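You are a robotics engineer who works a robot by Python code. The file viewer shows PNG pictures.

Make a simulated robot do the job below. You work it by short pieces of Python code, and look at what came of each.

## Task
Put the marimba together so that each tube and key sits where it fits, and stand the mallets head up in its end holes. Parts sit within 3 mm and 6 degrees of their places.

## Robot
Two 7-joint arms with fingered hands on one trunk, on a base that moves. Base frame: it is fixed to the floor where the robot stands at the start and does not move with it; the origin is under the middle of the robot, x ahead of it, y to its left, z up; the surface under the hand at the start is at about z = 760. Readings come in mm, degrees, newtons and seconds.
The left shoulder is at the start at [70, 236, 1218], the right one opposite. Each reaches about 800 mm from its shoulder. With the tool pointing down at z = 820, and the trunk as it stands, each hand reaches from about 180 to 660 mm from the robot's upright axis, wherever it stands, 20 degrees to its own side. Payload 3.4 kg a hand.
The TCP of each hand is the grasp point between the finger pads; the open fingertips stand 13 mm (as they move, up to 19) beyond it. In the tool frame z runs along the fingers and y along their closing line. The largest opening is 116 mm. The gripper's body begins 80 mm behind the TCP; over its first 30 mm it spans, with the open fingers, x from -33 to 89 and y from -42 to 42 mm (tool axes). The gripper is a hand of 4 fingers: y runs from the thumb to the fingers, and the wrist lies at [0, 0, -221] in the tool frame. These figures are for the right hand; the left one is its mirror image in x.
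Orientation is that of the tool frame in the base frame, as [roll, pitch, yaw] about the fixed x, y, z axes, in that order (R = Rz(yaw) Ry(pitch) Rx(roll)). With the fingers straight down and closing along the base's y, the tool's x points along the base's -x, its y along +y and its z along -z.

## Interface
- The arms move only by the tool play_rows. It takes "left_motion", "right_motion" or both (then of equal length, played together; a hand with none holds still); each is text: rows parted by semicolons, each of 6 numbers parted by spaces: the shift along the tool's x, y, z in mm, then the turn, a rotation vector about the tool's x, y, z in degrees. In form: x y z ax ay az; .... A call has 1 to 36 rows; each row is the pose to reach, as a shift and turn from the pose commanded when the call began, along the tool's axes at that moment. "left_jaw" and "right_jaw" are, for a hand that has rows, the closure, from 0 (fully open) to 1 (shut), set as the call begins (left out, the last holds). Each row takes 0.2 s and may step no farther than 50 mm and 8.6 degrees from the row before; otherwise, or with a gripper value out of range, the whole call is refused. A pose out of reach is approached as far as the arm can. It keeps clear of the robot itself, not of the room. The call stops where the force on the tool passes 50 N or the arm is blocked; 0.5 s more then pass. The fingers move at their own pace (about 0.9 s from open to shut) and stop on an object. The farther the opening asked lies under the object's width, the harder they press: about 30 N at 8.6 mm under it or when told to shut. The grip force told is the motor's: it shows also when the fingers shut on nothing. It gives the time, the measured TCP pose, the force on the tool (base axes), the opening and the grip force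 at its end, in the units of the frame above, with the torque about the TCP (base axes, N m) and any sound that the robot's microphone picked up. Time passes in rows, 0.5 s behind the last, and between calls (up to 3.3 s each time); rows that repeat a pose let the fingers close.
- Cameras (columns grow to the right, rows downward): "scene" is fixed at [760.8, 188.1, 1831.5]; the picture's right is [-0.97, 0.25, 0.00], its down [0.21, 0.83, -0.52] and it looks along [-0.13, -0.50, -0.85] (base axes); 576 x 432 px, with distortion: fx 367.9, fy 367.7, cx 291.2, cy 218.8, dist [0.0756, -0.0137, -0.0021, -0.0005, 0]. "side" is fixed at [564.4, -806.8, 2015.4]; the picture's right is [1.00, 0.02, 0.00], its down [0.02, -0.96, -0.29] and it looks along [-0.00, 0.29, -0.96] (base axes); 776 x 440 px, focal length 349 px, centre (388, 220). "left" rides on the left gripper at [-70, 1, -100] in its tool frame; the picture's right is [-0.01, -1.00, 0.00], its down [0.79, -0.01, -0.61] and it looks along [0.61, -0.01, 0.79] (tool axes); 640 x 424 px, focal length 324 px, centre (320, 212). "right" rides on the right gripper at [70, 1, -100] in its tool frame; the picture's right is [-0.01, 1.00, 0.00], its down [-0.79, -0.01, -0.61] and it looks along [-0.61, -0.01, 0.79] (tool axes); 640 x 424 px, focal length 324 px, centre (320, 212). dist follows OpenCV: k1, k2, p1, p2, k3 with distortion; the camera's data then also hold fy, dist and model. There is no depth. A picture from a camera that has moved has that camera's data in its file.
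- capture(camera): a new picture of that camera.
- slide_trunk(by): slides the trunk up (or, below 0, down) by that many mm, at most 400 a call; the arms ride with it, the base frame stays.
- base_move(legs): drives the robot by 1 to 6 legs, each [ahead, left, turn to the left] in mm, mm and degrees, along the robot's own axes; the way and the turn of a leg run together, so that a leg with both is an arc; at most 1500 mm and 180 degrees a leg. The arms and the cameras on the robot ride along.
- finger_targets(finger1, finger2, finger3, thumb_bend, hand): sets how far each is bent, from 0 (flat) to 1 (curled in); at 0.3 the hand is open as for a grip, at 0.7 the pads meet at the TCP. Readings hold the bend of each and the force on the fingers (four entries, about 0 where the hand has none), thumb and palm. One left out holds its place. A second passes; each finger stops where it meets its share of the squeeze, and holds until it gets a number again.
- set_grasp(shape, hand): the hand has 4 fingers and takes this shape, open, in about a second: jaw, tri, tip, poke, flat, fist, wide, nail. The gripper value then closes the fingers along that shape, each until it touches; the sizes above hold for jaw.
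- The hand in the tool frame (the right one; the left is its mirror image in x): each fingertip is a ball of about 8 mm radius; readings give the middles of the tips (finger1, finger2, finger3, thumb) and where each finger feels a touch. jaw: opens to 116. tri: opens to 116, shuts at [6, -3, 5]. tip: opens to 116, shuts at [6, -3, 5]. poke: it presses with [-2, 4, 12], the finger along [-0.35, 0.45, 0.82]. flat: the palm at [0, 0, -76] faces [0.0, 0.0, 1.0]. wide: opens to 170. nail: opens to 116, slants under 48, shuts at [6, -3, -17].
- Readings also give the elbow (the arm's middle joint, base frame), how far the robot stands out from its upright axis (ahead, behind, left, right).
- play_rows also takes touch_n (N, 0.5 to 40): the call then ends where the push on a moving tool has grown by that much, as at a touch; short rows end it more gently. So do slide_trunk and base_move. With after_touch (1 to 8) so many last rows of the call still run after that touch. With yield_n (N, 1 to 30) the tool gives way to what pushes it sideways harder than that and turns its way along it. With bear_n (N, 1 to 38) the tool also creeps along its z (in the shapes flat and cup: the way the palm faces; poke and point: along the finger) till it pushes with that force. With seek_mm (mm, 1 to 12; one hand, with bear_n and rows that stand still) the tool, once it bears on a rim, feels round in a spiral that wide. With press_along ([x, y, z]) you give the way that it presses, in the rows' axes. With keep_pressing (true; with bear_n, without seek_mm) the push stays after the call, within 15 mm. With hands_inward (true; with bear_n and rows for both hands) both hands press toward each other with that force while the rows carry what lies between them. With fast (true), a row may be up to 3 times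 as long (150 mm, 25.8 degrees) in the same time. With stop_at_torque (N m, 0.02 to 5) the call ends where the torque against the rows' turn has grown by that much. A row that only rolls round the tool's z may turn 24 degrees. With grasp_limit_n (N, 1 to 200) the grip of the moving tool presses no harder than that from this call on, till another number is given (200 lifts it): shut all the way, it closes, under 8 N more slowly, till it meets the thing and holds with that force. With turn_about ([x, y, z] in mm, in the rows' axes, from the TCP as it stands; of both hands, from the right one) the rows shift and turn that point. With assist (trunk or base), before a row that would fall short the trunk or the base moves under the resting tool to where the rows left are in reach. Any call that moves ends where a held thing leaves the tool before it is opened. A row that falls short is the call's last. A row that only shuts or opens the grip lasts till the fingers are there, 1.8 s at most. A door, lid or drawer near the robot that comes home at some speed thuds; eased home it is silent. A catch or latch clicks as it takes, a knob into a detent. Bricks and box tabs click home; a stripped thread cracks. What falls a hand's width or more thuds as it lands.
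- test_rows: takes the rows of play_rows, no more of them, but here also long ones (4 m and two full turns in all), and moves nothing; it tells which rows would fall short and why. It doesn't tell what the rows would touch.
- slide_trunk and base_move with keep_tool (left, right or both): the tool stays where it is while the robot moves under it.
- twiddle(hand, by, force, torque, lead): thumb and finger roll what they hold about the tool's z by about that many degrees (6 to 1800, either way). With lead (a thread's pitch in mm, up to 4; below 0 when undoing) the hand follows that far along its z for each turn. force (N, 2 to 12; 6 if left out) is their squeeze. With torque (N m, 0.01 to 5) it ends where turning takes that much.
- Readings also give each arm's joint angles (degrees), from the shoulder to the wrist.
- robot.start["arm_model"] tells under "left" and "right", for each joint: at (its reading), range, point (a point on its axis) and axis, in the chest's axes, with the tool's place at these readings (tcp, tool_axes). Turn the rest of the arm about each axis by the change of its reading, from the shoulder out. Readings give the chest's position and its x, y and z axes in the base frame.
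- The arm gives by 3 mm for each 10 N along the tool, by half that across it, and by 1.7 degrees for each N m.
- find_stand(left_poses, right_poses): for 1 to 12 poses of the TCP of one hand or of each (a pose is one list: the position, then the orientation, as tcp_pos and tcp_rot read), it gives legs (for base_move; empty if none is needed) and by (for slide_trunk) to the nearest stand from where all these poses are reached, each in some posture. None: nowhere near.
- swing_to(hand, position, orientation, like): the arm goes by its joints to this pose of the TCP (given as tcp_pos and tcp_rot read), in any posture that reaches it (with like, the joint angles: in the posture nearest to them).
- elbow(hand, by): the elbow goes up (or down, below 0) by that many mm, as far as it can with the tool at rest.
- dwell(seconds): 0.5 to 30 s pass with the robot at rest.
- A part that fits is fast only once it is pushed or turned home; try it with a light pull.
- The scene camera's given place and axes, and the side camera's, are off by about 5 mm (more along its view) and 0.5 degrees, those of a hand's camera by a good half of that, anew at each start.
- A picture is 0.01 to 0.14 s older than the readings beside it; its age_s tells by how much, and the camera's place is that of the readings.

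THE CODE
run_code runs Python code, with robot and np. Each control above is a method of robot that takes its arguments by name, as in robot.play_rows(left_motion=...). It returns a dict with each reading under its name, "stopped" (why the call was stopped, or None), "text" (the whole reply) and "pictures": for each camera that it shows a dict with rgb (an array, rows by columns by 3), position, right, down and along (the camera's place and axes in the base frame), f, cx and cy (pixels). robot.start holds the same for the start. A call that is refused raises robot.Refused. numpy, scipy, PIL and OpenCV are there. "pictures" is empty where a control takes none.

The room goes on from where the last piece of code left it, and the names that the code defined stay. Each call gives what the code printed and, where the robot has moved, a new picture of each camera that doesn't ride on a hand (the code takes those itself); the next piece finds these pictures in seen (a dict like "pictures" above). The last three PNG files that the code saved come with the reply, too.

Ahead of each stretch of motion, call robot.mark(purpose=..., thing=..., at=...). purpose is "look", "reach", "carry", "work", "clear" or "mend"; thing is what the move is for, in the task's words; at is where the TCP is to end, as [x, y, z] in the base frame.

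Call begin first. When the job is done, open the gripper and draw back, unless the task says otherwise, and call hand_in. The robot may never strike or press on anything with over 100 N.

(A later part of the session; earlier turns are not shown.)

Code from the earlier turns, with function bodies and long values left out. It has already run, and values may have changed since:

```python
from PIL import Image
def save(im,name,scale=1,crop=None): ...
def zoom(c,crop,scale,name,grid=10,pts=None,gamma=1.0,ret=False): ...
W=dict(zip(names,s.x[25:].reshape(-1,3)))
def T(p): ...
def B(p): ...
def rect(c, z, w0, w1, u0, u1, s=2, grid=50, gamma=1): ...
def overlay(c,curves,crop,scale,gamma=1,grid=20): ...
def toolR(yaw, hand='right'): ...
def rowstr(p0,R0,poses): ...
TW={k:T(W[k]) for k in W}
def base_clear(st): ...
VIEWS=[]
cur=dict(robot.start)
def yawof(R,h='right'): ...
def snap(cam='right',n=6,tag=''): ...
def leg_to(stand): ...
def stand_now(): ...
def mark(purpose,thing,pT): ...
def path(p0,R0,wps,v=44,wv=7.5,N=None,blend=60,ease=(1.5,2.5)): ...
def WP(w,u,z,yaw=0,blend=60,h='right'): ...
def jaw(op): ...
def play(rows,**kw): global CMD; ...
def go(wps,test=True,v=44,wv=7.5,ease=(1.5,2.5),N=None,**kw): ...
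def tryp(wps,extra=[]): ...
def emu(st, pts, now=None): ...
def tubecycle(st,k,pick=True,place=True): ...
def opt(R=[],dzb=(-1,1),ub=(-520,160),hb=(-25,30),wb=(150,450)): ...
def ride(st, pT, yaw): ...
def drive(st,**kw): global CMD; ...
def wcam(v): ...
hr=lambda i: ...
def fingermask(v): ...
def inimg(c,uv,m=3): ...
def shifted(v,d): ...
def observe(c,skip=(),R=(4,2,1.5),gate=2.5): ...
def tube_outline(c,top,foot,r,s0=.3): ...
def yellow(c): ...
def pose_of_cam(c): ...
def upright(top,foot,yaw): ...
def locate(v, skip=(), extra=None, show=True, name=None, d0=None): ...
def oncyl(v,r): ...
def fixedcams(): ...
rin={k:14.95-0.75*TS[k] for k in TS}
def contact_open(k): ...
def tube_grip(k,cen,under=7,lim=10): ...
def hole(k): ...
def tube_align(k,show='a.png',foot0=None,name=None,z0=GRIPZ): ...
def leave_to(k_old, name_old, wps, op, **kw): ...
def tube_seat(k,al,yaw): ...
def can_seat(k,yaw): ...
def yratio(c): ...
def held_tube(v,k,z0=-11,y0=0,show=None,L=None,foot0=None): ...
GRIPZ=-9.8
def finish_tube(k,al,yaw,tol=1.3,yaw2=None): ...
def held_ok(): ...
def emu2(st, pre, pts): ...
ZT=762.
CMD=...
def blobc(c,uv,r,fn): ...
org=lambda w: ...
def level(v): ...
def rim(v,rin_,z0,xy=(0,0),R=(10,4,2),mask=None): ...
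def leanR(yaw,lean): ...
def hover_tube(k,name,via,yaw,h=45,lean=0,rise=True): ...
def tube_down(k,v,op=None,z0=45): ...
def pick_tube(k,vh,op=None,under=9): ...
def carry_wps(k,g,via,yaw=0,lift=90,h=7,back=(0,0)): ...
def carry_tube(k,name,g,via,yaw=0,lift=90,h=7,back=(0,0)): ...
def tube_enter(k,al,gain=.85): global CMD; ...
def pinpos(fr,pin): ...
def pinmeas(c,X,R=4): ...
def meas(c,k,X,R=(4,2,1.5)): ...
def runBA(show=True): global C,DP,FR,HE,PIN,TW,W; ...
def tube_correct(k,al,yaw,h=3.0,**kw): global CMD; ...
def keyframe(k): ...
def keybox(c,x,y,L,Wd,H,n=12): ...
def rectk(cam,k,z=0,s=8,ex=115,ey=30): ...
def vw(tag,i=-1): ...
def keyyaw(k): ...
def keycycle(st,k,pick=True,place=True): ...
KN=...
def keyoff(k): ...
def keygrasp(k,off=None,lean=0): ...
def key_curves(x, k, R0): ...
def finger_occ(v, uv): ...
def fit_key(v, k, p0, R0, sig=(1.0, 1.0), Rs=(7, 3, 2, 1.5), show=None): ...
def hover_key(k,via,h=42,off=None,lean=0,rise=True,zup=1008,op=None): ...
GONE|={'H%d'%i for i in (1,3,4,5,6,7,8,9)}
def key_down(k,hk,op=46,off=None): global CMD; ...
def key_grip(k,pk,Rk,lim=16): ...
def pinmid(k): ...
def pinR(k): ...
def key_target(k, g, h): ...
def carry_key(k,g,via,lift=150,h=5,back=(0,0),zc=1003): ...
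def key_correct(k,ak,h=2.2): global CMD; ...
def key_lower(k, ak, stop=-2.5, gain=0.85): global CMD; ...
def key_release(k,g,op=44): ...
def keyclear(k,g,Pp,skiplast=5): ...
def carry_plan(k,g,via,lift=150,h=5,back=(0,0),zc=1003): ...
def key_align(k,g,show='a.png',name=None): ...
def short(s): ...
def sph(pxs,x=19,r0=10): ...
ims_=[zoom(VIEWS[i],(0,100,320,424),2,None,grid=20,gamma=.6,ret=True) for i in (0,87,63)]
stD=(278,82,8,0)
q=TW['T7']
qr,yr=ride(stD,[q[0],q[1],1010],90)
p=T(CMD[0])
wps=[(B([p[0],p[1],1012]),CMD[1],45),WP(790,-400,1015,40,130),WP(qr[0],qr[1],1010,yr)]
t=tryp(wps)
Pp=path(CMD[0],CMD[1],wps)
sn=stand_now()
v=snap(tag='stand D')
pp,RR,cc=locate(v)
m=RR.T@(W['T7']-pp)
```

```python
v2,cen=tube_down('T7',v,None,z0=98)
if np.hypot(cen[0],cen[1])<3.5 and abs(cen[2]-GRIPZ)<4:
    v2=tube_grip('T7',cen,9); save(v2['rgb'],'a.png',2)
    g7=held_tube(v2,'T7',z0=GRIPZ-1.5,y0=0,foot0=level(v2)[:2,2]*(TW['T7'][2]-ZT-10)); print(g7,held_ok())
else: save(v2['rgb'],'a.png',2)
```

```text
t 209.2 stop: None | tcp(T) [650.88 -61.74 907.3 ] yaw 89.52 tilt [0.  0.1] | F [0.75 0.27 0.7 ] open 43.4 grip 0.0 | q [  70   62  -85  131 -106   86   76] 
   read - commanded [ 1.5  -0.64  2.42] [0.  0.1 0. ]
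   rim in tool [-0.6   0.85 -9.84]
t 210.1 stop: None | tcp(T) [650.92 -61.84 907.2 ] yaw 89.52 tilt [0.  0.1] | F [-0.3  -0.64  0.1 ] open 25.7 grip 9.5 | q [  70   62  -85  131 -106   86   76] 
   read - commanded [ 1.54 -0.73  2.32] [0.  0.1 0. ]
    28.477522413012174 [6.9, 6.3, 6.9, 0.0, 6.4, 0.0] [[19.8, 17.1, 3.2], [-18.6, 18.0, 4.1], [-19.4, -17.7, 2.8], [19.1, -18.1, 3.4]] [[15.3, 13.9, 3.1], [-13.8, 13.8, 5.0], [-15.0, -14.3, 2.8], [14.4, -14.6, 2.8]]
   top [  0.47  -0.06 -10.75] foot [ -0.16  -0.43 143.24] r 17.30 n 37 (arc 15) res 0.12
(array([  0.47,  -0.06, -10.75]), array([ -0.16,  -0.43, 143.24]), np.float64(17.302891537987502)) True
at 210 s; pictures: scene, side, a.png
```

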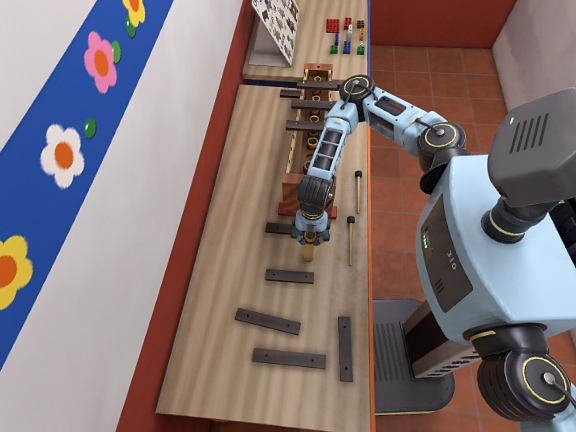

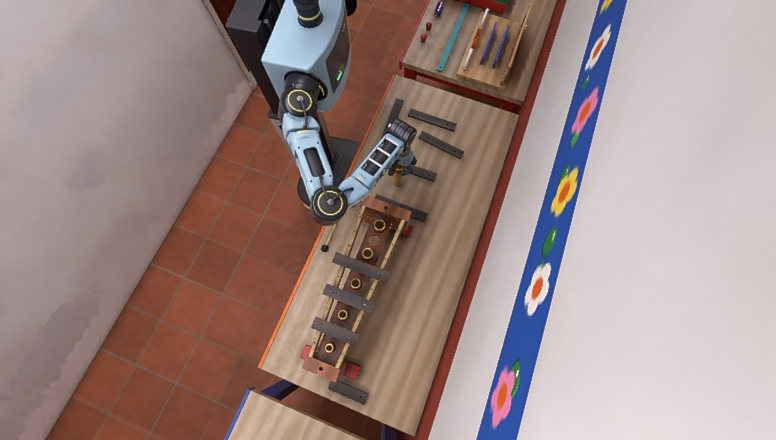

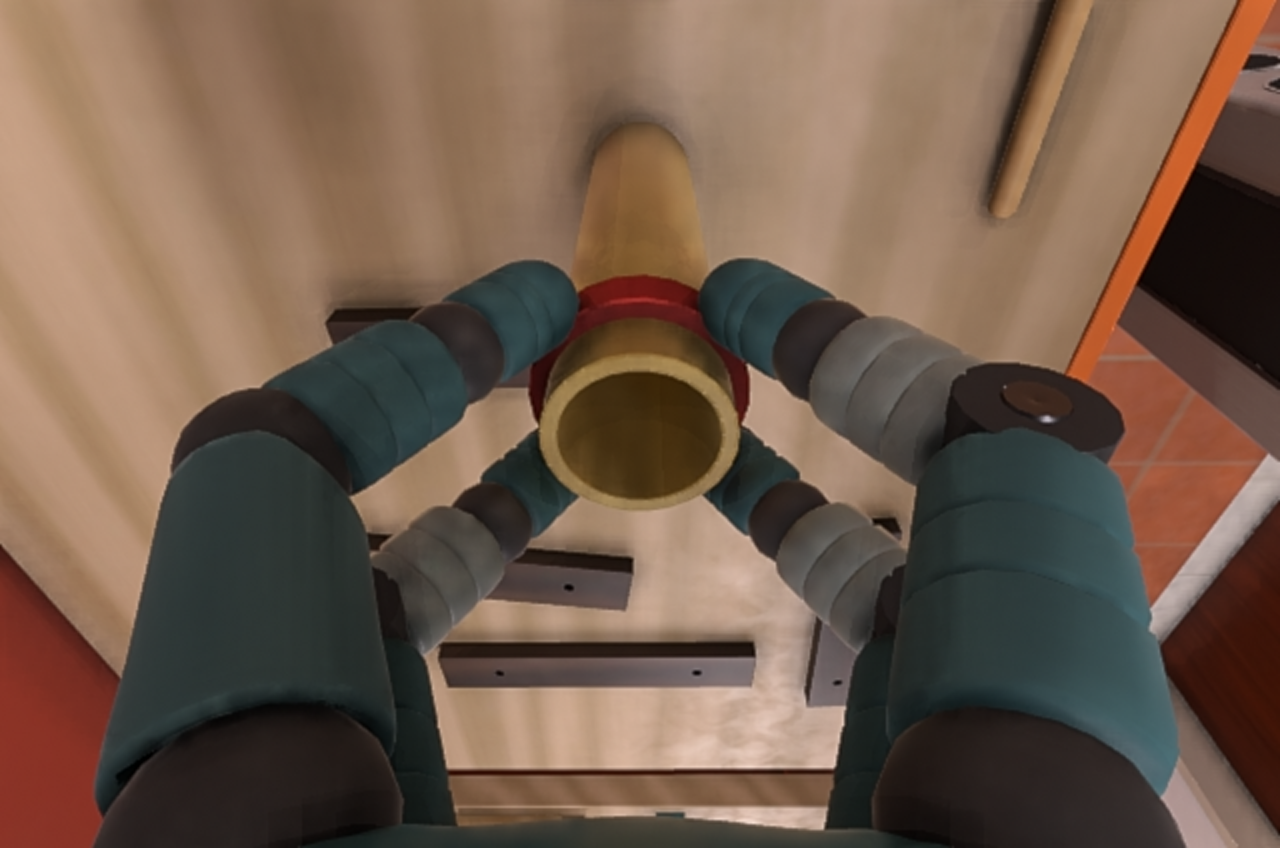

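```python
via7=[(670,-175,90,60)]
wps,ex=carry_wps('T7',g7,via7,90,175,7,(8,0))
Pp=path(CMD[0],CMD[1],wps,ease=(1.5,4)); Fo=np.array([T(a+b@g7[1]) for a,b in Pp]); print(Fo.round(0))
okc=all(f[2]>972 for f in Fo if -310<f[1]<-175)
if okc: al=carry_tube('T7','last tube',g7,via7,90,175,7,(8,0))
```

```text
[[ 651.  -61.  775.]
 [ 653.  -61.  816.]
 [ 654.  -61.  858.]
 [ 657.  -63.  899.]
 [ 660.  -79.  936.]
 [ 664. -111.  961.]
 [ 667. -149.  977.]
 [ 669. -188.  988.]
 [ 669. -230.  992.]
 [ 667. -271.  992.]
 [ 666. -312.  992.]
 [ 665. -340.  972.]
 [ 665. -342.  947.]
 [ 665. -342.  932.]
 [ 665. -342.  926.]]
    (17, 'every row is in reach')
t 214.9 stop: None | tcp(T) [ 664.61 -343.42 1070.3 ] yaw 90.02 tilt [-0.2 -0.1] | F [ 0.2  -0.25 -0.7 ] open 24.8 grip 9.8 | q [ 80 104 -69 116 -83  99  20] 
   read - commanded [-0.25 -1.76  0.62] [0.13 0.06 0.02]
   top [  0.15  -0.45 -10.36] foot [ -0.41  -0.64 143.63] r 17.46 n 36 (arc 14) res 0.07
   located [ 664.76 -342.04 1069.21] vs readings [-0.16  0.72 -0.8 ] [-0.    0.04  0.02] ['KC2', 'KD1', 'KD2', 'KE1', 'KE2', 'KF1', 'PN2', 'PF2', 'PN3', 'PF3'] rms 0.11
   foot - hole [-0.15  0.1   6.13] top - hole [  0.31  -0.07 160.13]
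    [8.7, 8.3, 9.0, 0.0, 8.4, 0.1] [ 372.89 -417.48 1238.6 ]
at 215 s; pictures: scene, side, a.png
```

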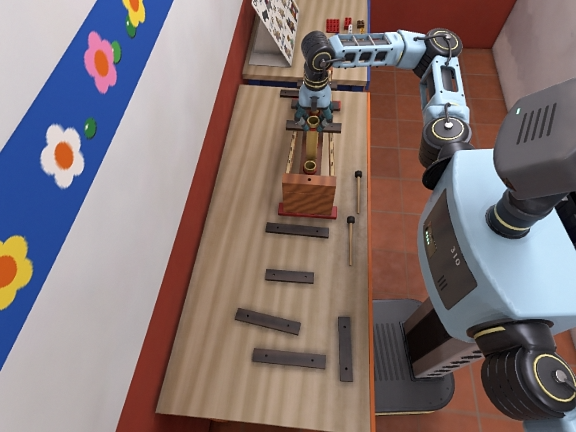

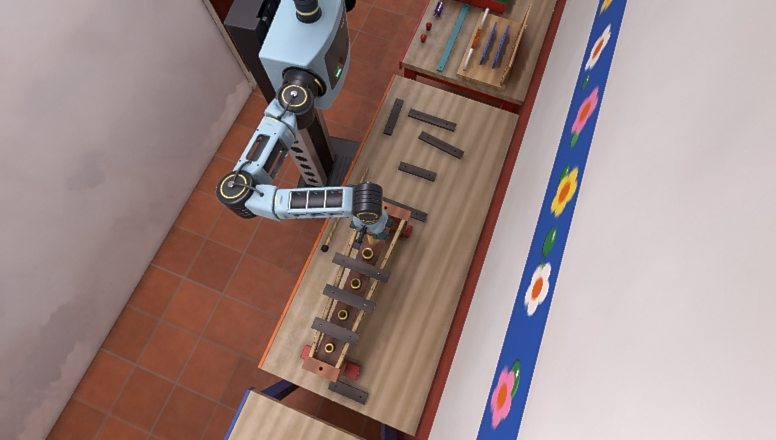

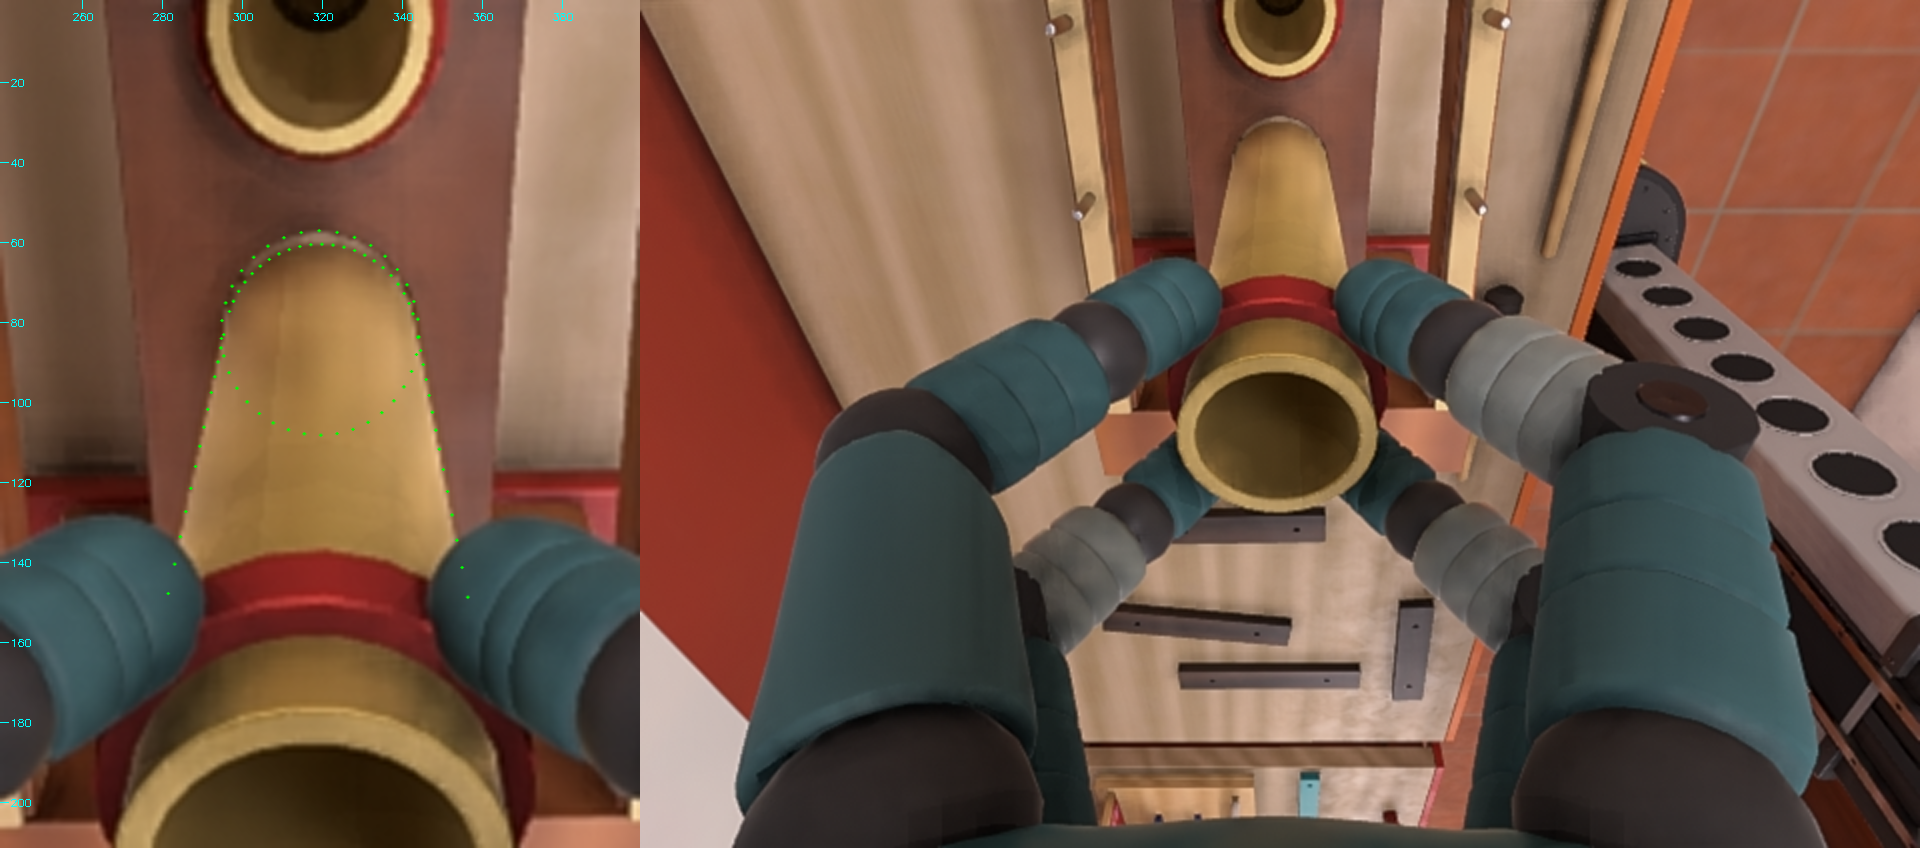

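```python
al,done7=finish_tube('T7',al,90)
print(done7)
```

```text
(6, 'every row is in reach')
t 217.3 stop: None | tcp(T) [ 665.18 -341.74 1053.9 ] yaw 90.02 tilt [-0.2 -0.1] | F [-0.01  0.32 -0.5 ] open 24.7 grip 9.8 | q [ 78 105 -70 116 -84  96  20] 
   read - commanded [ 0.29  0.38 -0.18] [ 0.05 -0.04 -0.02]
   top in tool [  0.2   -0.58 -10.42] was [  0.15  -0.45 -10.36]
t 219.8 stop: None | tcp(T) [ 665.59 -342.01  937.3 ] yaw 90.02 tilt [-0.2 -0.1] | F [-2.6   0.45  1.1 ] open 24.4 grip 10.3 | q [ 68 103 -83 115 -92  75  20] 
   read - commanded [ 1.12 -0.03  2.06] [0.11 0.13 0.01]
   located [ 665.51 -342.12  936.96] vs readings [-0.4   0.17  0.05] [-0.05  0.05 -0.02] ['KE1', 'E1', 'PN3', 'PF3'] rms 0.12
   seated: top [  0.15  -0.49 -10.4 ] [ 1.1  -0.14 27.92]
True
at 220 s; pictures: scene, side, b.png, c.png
```

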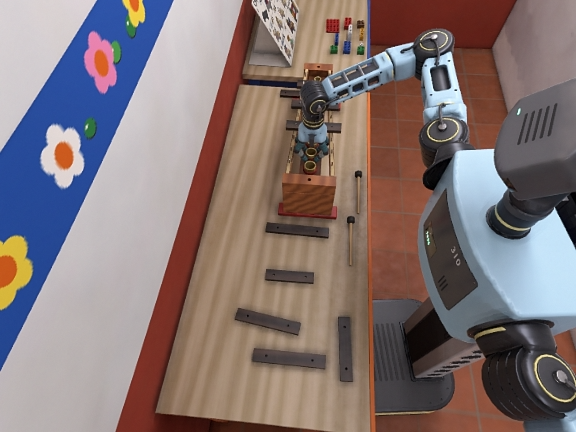

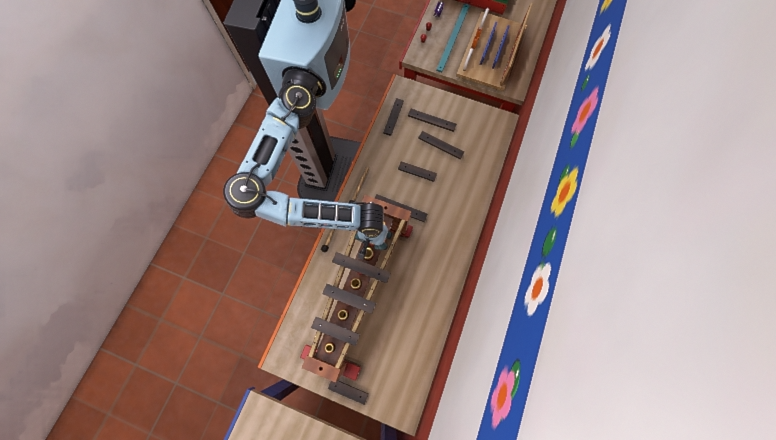

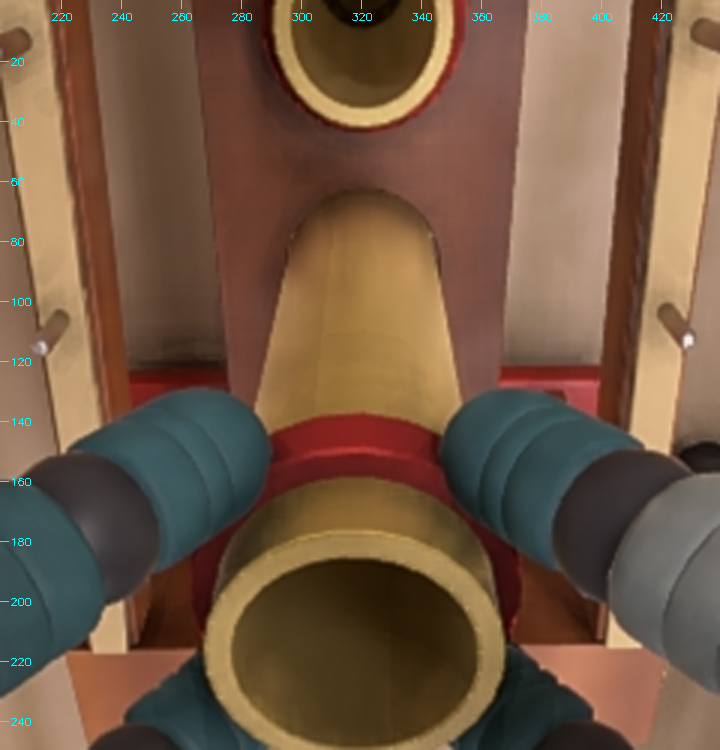

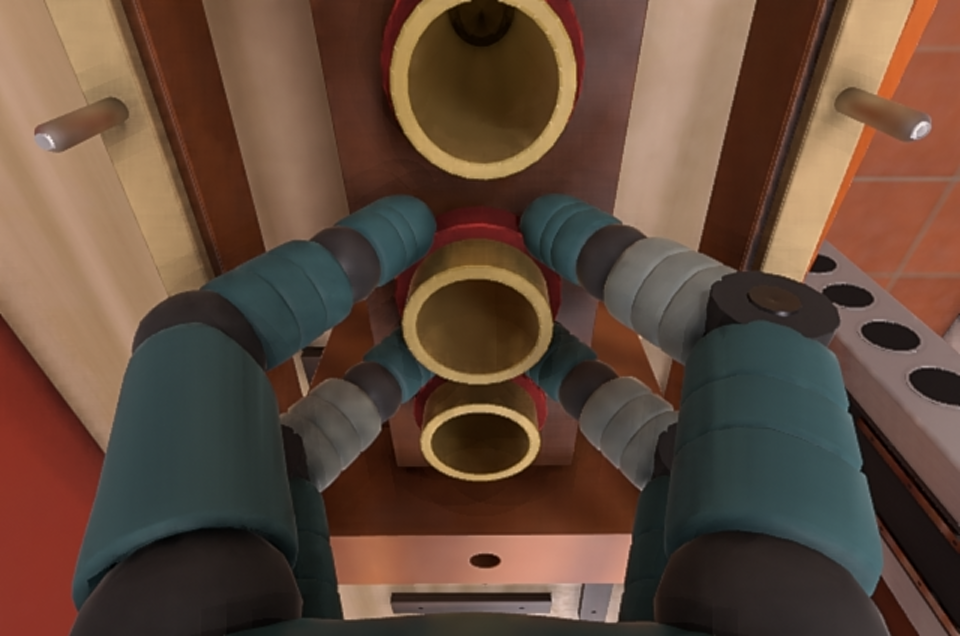

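```python
p=T(CMD[0]); mark('clear','last tube',p)
play(rowstr(CMD[0],CMD[1],[(CMD[0]+B([-.7,0,-1.0]),CMD[1])]),right_jaw=jaw(38))
v=snap(tag='T7 let go'); pp,RR,cc=locate(v,skip=['H2']); top=rim(v,rin['T7'],-6,R=(10,3,2))[0]; print('   released: top - hole',T(pp+RR@top-hole('T7'))); GONE.add('H2')
save(v['rgb'],'a.png',1.5)
F=fixedcams()
a=rect(F['scene'],775,560,820,-290,-100,s=4,grid=20,gamma=.7); b=rect(F['side'],775,560,820,-290,-100,s=4,grid=20,gamma=.7)
Image.fromarray(np.hstack([a,b])).save('b.png')
```

```text
t 220.6 stop: None | tcp(T) [ 665.21 -343.32  936.5 ] yaw 90.02 tilt [-0.1 -0.1] | F [-0.03  0.09  0.  ] open 38.2 grip 0.1 | q [ 68 104 -83 116 -92  75  20] 
   read - commanded [ 1.43 -1.33  2.26] [0.11 0.03 0.01]
   located [ 665.15 -342.36  936.11] vs readings [ 0.04  0.48 -0.42] [-0.05 -0.   -0.03] ['E1', 'PN3', 'PF3'] rms 0.13
   released: top - hole [ 0.51 -0.07 21.7 ]
at 221 s; pictures: scene, side, a.png, b.png
```

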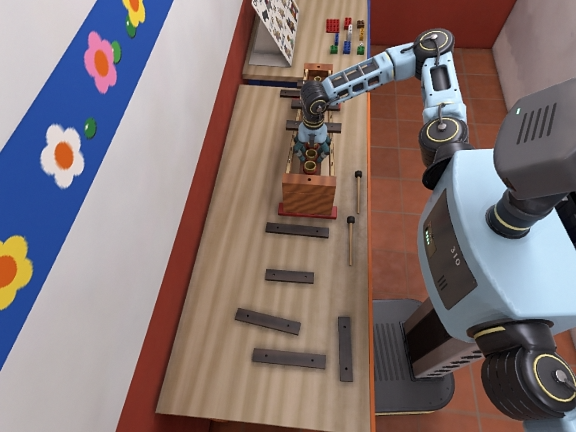

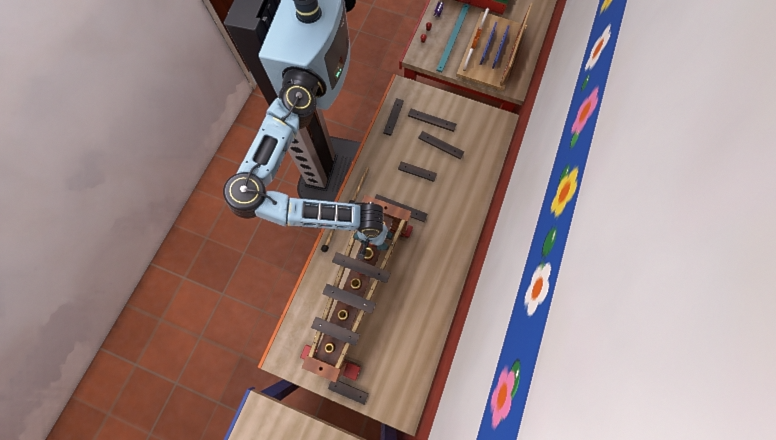

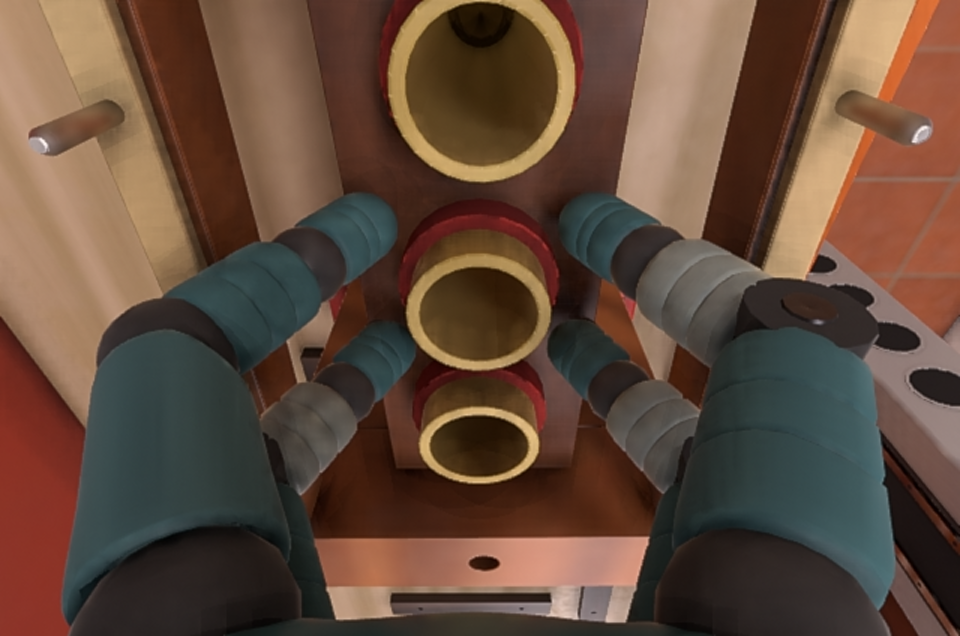

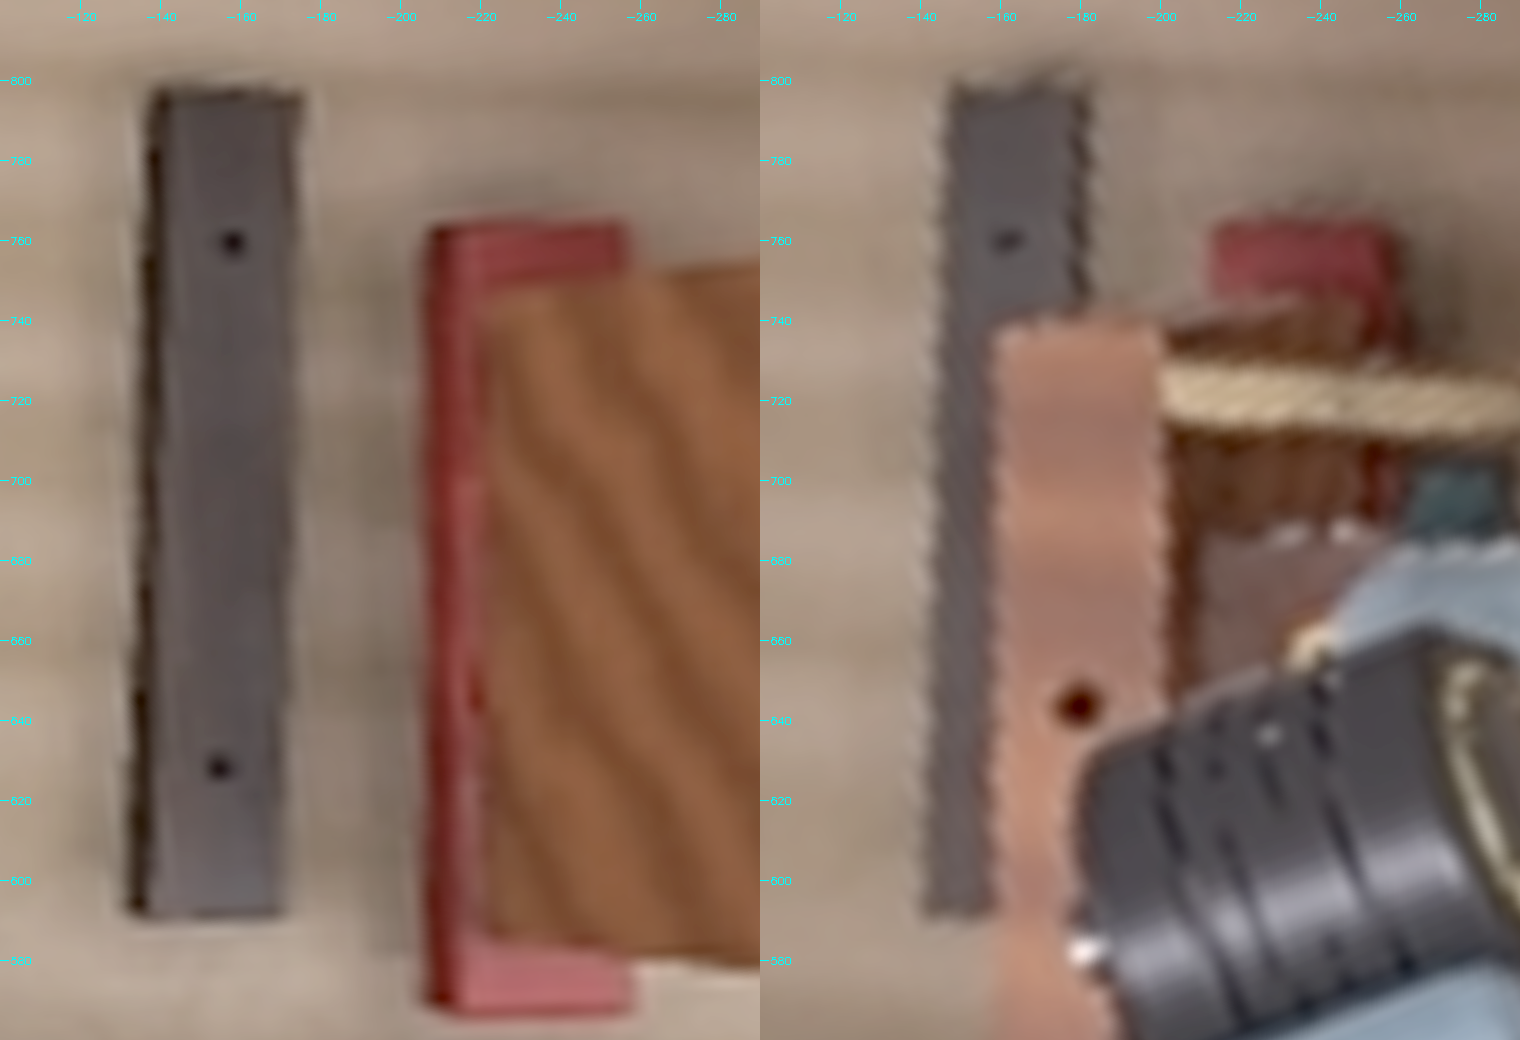

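```python
def hover_key(k,via,h=42,off=None,lean=0,zup=1012,op=None,side=0,pre=(0,0),dry=False,blend=45,rise=True):
    pg,R=keygrasp(k,off,lean); pg=pg+R[:,1]*side; q=T(pg); p=T(CMD[0])
    wps=([(B([p[0],p[1],zup]),CMD[1],blend)] if rise else [])+via+[(B([q[0]+pre[0],q[1]+pre[1],q[2]+h+70]),R,50),(B([q[0],q[1],q[2]+h]),R)]
    t=tryp(wps,[(pg,R)]); print('   ',t)
    if dry or 'every row' not in t[1]:
        print(np.array([np.r_[T(a),yawof(b)] for a,b in path(CMD[0],CMD[1],wps,ease=(1.5,3.5))]).round(0)); return None
    mark('reach',KN[k],q+[0,0,2])
    r=go(wps,ease=(1.5,3.5),**({} if op is None else dict(right_jaw=jaw(op))))
    if r is None: return None
    v=snap(tag='hover K'+k); pp,RR,cc=locate(v)
    pk,Rk,gd=fit_key(v,k,RR.T@(keyframe(k)[0]-pp),RR.T@toolR(keyyaw(k)),sig=(.15,.15),show='a.png'); print('   map',RR.T@(keyframe(k)[0]-pp),'elbow',T(cur['right_elbow']))
    return dict(v=v,pk=pk,Rk=Rk,good=gd,p=pp,R=RR,c=cc)
def key_down(k,hk,op=44,off=None,side=0):
    global CMD
    off=keyoff(k) if off is None else off
    lag=CMD[0]-hk['p']; CMD=[hk['p']+.15*lag,hk['R']]
    c=hk['p']+hk['R']@hk['pk']; Rk=hk['R']@hk['Rk']; Rg=hk.get('lean',np.eye(3))@toolR(yawof(Rk)); tgt=c+Rk[:,0]*off+Rk[:,1]*side
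    Pp=[(tgt+[0,0,z],Rg) for z in np.r_[np.linspace(hk['pk'][2]-5,10,max(2,int(np.ceil((hk['pk'][2]-15)/5))+1)),6.5,4,2,0]]
    r=play(rowstr(CMD[0],CMD[1],Pp),touch_n=3,right_jaw=jaw(op))
    v=snap(tag='at K'+k); pk,Rk,gd=fit_key(v,k,np.array([-off,-side,2.]),v['tR'].T@toolR(keyyaw(k)),sig=(.15,.15),show='a.png'); print('   ',cur['right_finger forces'])
    return v,pk,Rk
via=[WP(688,-130,1012,0,45)]
hover_key('A',via,side=12,pre=(0,10),zup=1020,blend=35,dry=True)
```

```text
(22, 'every row is in reach')
[[ 664. -342.  949.   90.]
 [ 664. -342.  992.   90.]
 [ 666. -326. 1016.   87.]
 [ 667. -316. 1018.   80.]
 [ 669. -300. 1018.   72.]
 [ 671. -283. 1018.   65.]
 [ 673. -266. 1017.   58.]
 [ 674. -248. 1016.   50.]
 [ 676. -231. 1016.   43.]
 [ 678. -214. 1015.   35.]
 [ 680. -196. 1014.   28.]
 [ 682. -179. 1014.   21.]
 [ 684. -163. 1012.   13.]
 [ 685. -151. 1008.    6.]
 [ 687. -139.  997.   -0.]
 [ 686. -133.  955.   -1.]
 [ 685. -135.  912.   -1.]
 [ 684. -139.  869.   -1.]
 [ 684. -143.  838.   -1.]
 [ 684. -145.  820.   -1.]
 [ 684. -146.  814.   -1.]]
at 221 s; pictures: scene, side
```

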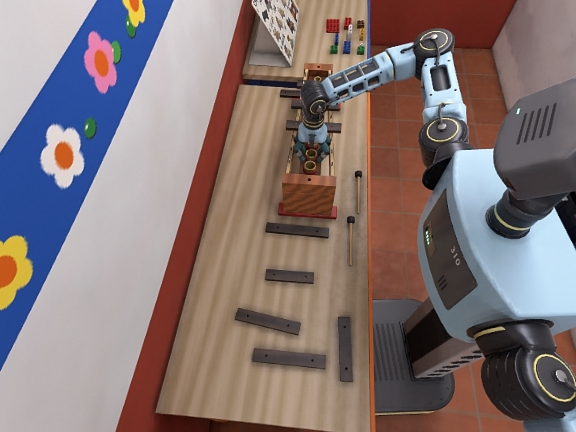

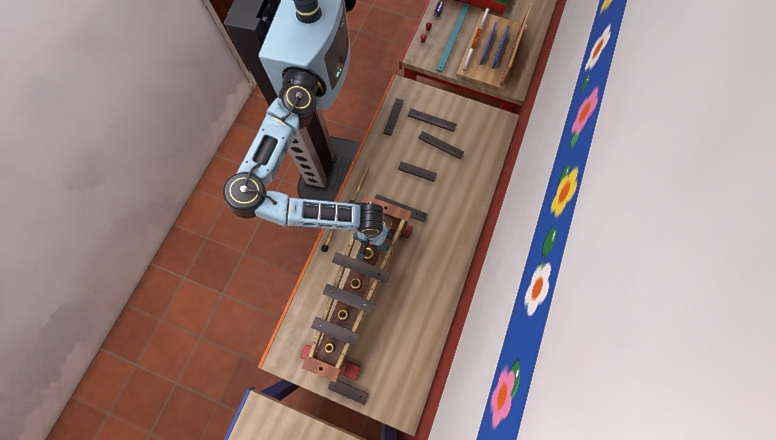

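```python
hk=hover_key('A',via,side=12,pre=(0,10),zup=1020,blend=35)
if hk:
    cc=hk['c']
    ln=[B(np.c_[np.linspace(585,745,40),np.full(40,-216.),np.full(40,z)]) for z in (778,)]+[B(np.c_[np.linspace(565,765,40),np.full(40,-212.),np.full(40,762.)])]
    Image.fromarray(overlay(cc,ln,(0,0,320,300),3,gamma=.6)).save('b.png')
```

```text
(22, 'every row is in reach')
t 225.4 stop: None | tcp(T) [ 685.81 -146.75  816.4 ] yaw -1.48 tilt [-0.  -0.1] | F [ 0.04 -0.41 -0.3 ] open 38.1 grip 0.1 | q [  59   69  -89  115 -114   69  150] 
   read - commanded [ 1.78 -0.49  2.51] [-0.1   0.01  0.  ]
   located [ 687.62 -147.31  815.89] vs readings [ 0.89 -0.46 -0.59] [-0.02  0.   -0.03] ['KA1', 'KC1'] rms 0.06
   key A mid [ -6.74 -11.15  44.27] turn [-0.1   0.08  0.08] r 2.87 w 33.85 good [10, 24, 67, 9]
   map [ -6.3  -10.97  44.02] elbow [ 516.43 -371.88 1156.7 ]
at 225 s; pictures: scene, side, a.png, b.png
```

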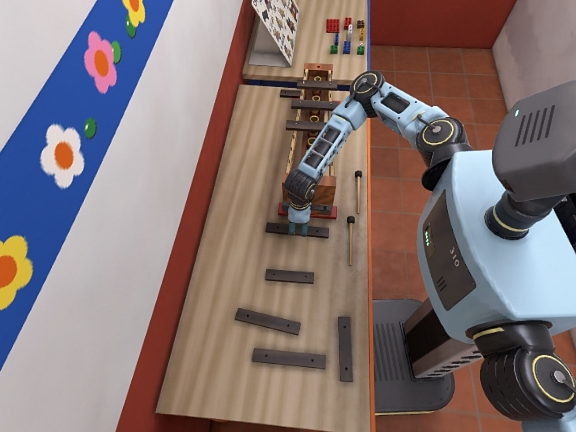

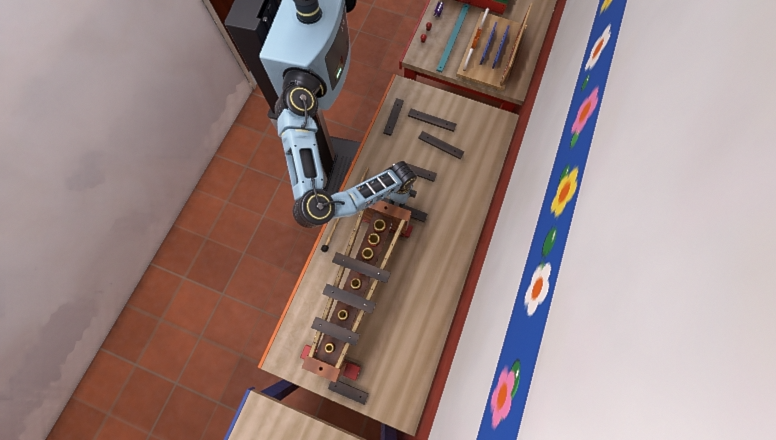

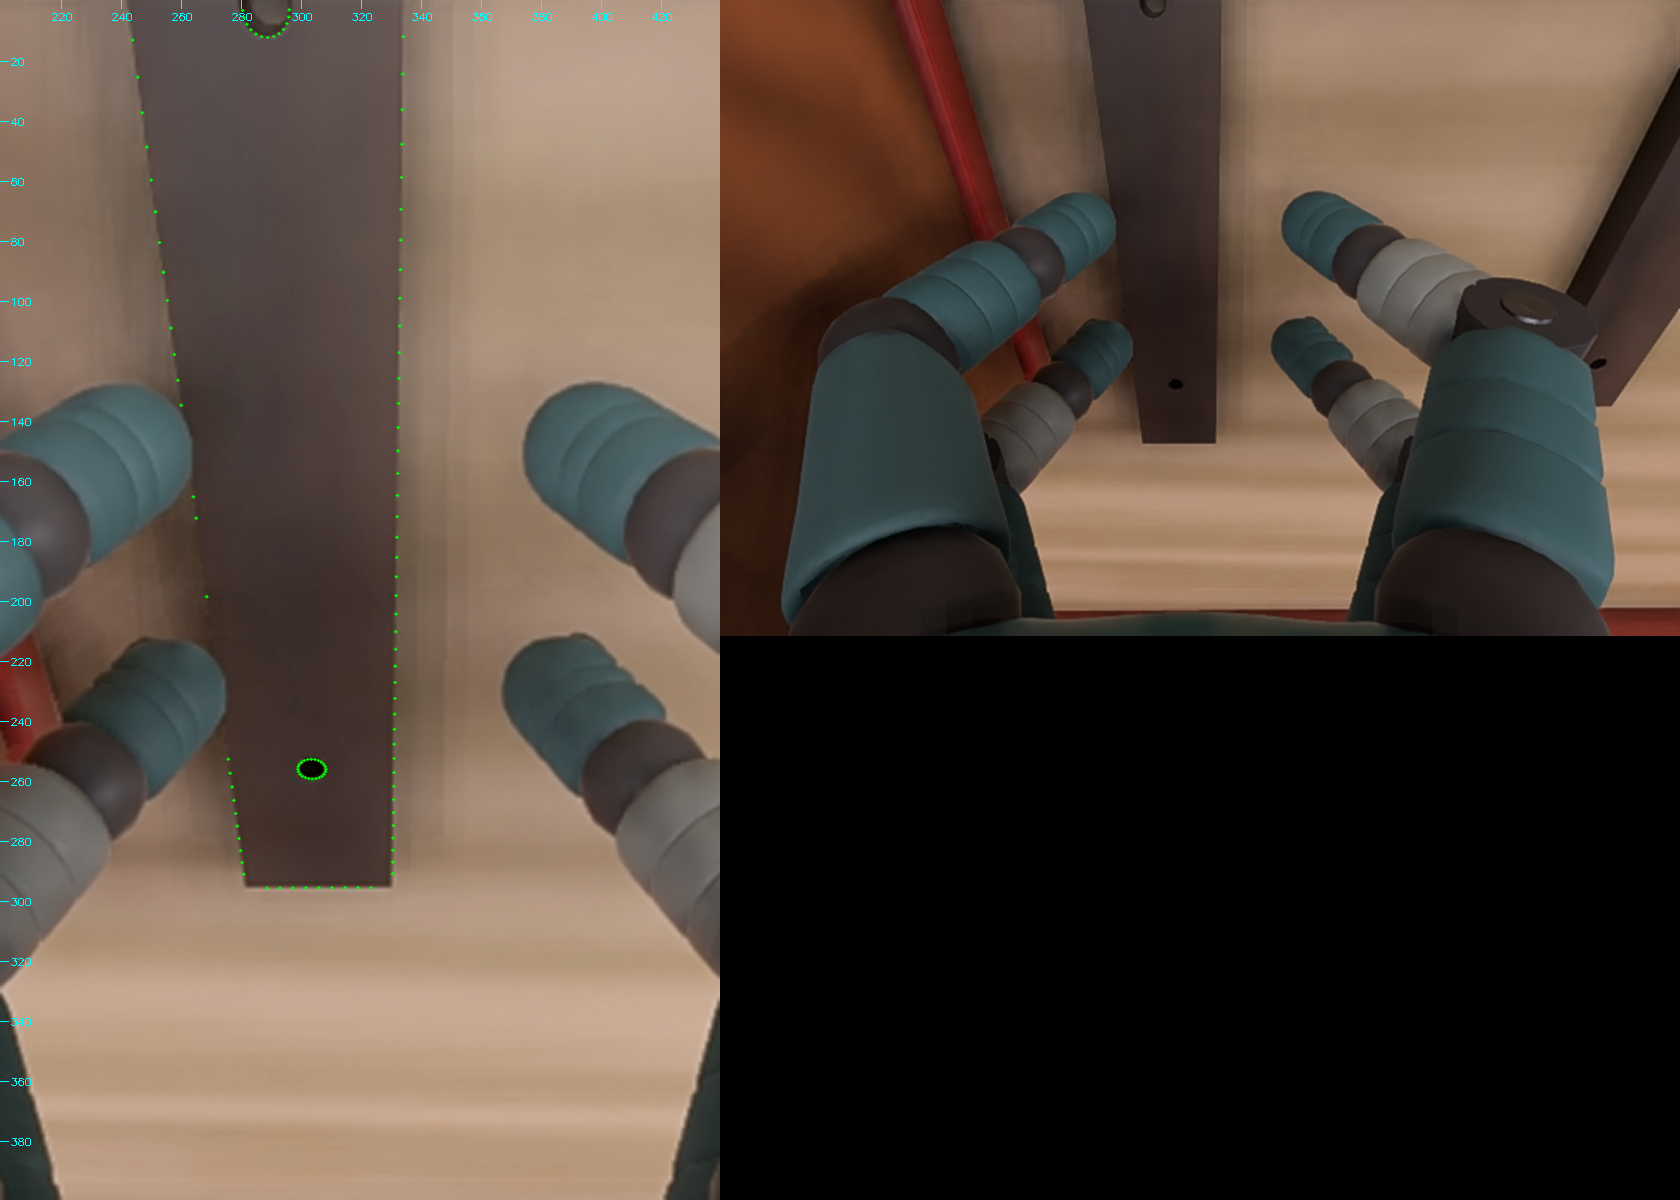

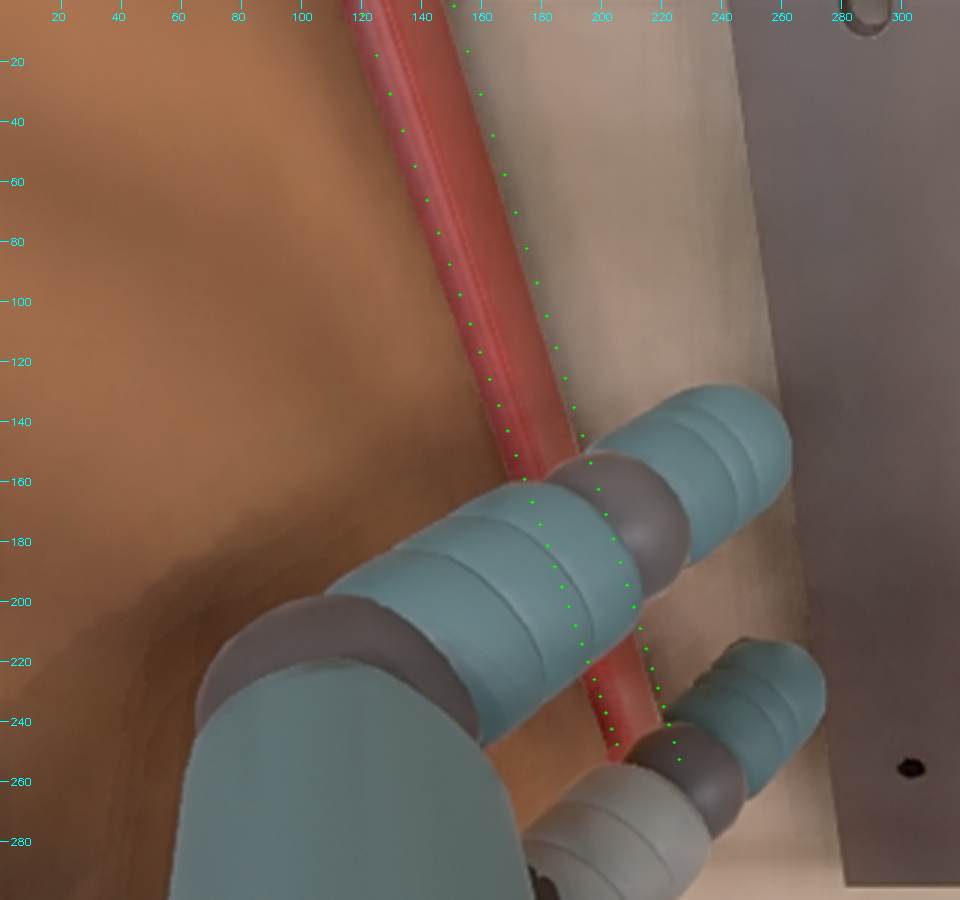

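```python
v,pk,Rk=key_down('A',hk,op=65,side=11)
```

```text
t 228.4 stop: stopped in row 11 (right hand): the force on the tool changed by as much as was asked; the commanded pose now lies on the row's line, as far along as the tool got | tcp(T) [ 683.5  -146.83  771.8 ] yaw -1.48 tilt [ 0.1 -0. ] | F [ 0.65 -0.62  1.7 ] open 64.8 grip 0.1 | q [  54   66  -91  110 -118   64  150] 
   (wanted [ 684.43 -147.44  771.65] )
    ["stopped in row 11 (right hand): the force on the tool changed by as much as was asked; the commanded pose now lies on the row's line, as far along as the tool got"]
   key A mid [ -9.92 -10.79   0.66] turn [0.01 0.47 0.11] r 3.21 w 33.56 good [20, 8, 77, 9]
    [0.1, 1.2, 0.4, 0.0, 0.0, 0.0]
at 228 s; pictures: scene, side, a.png
```

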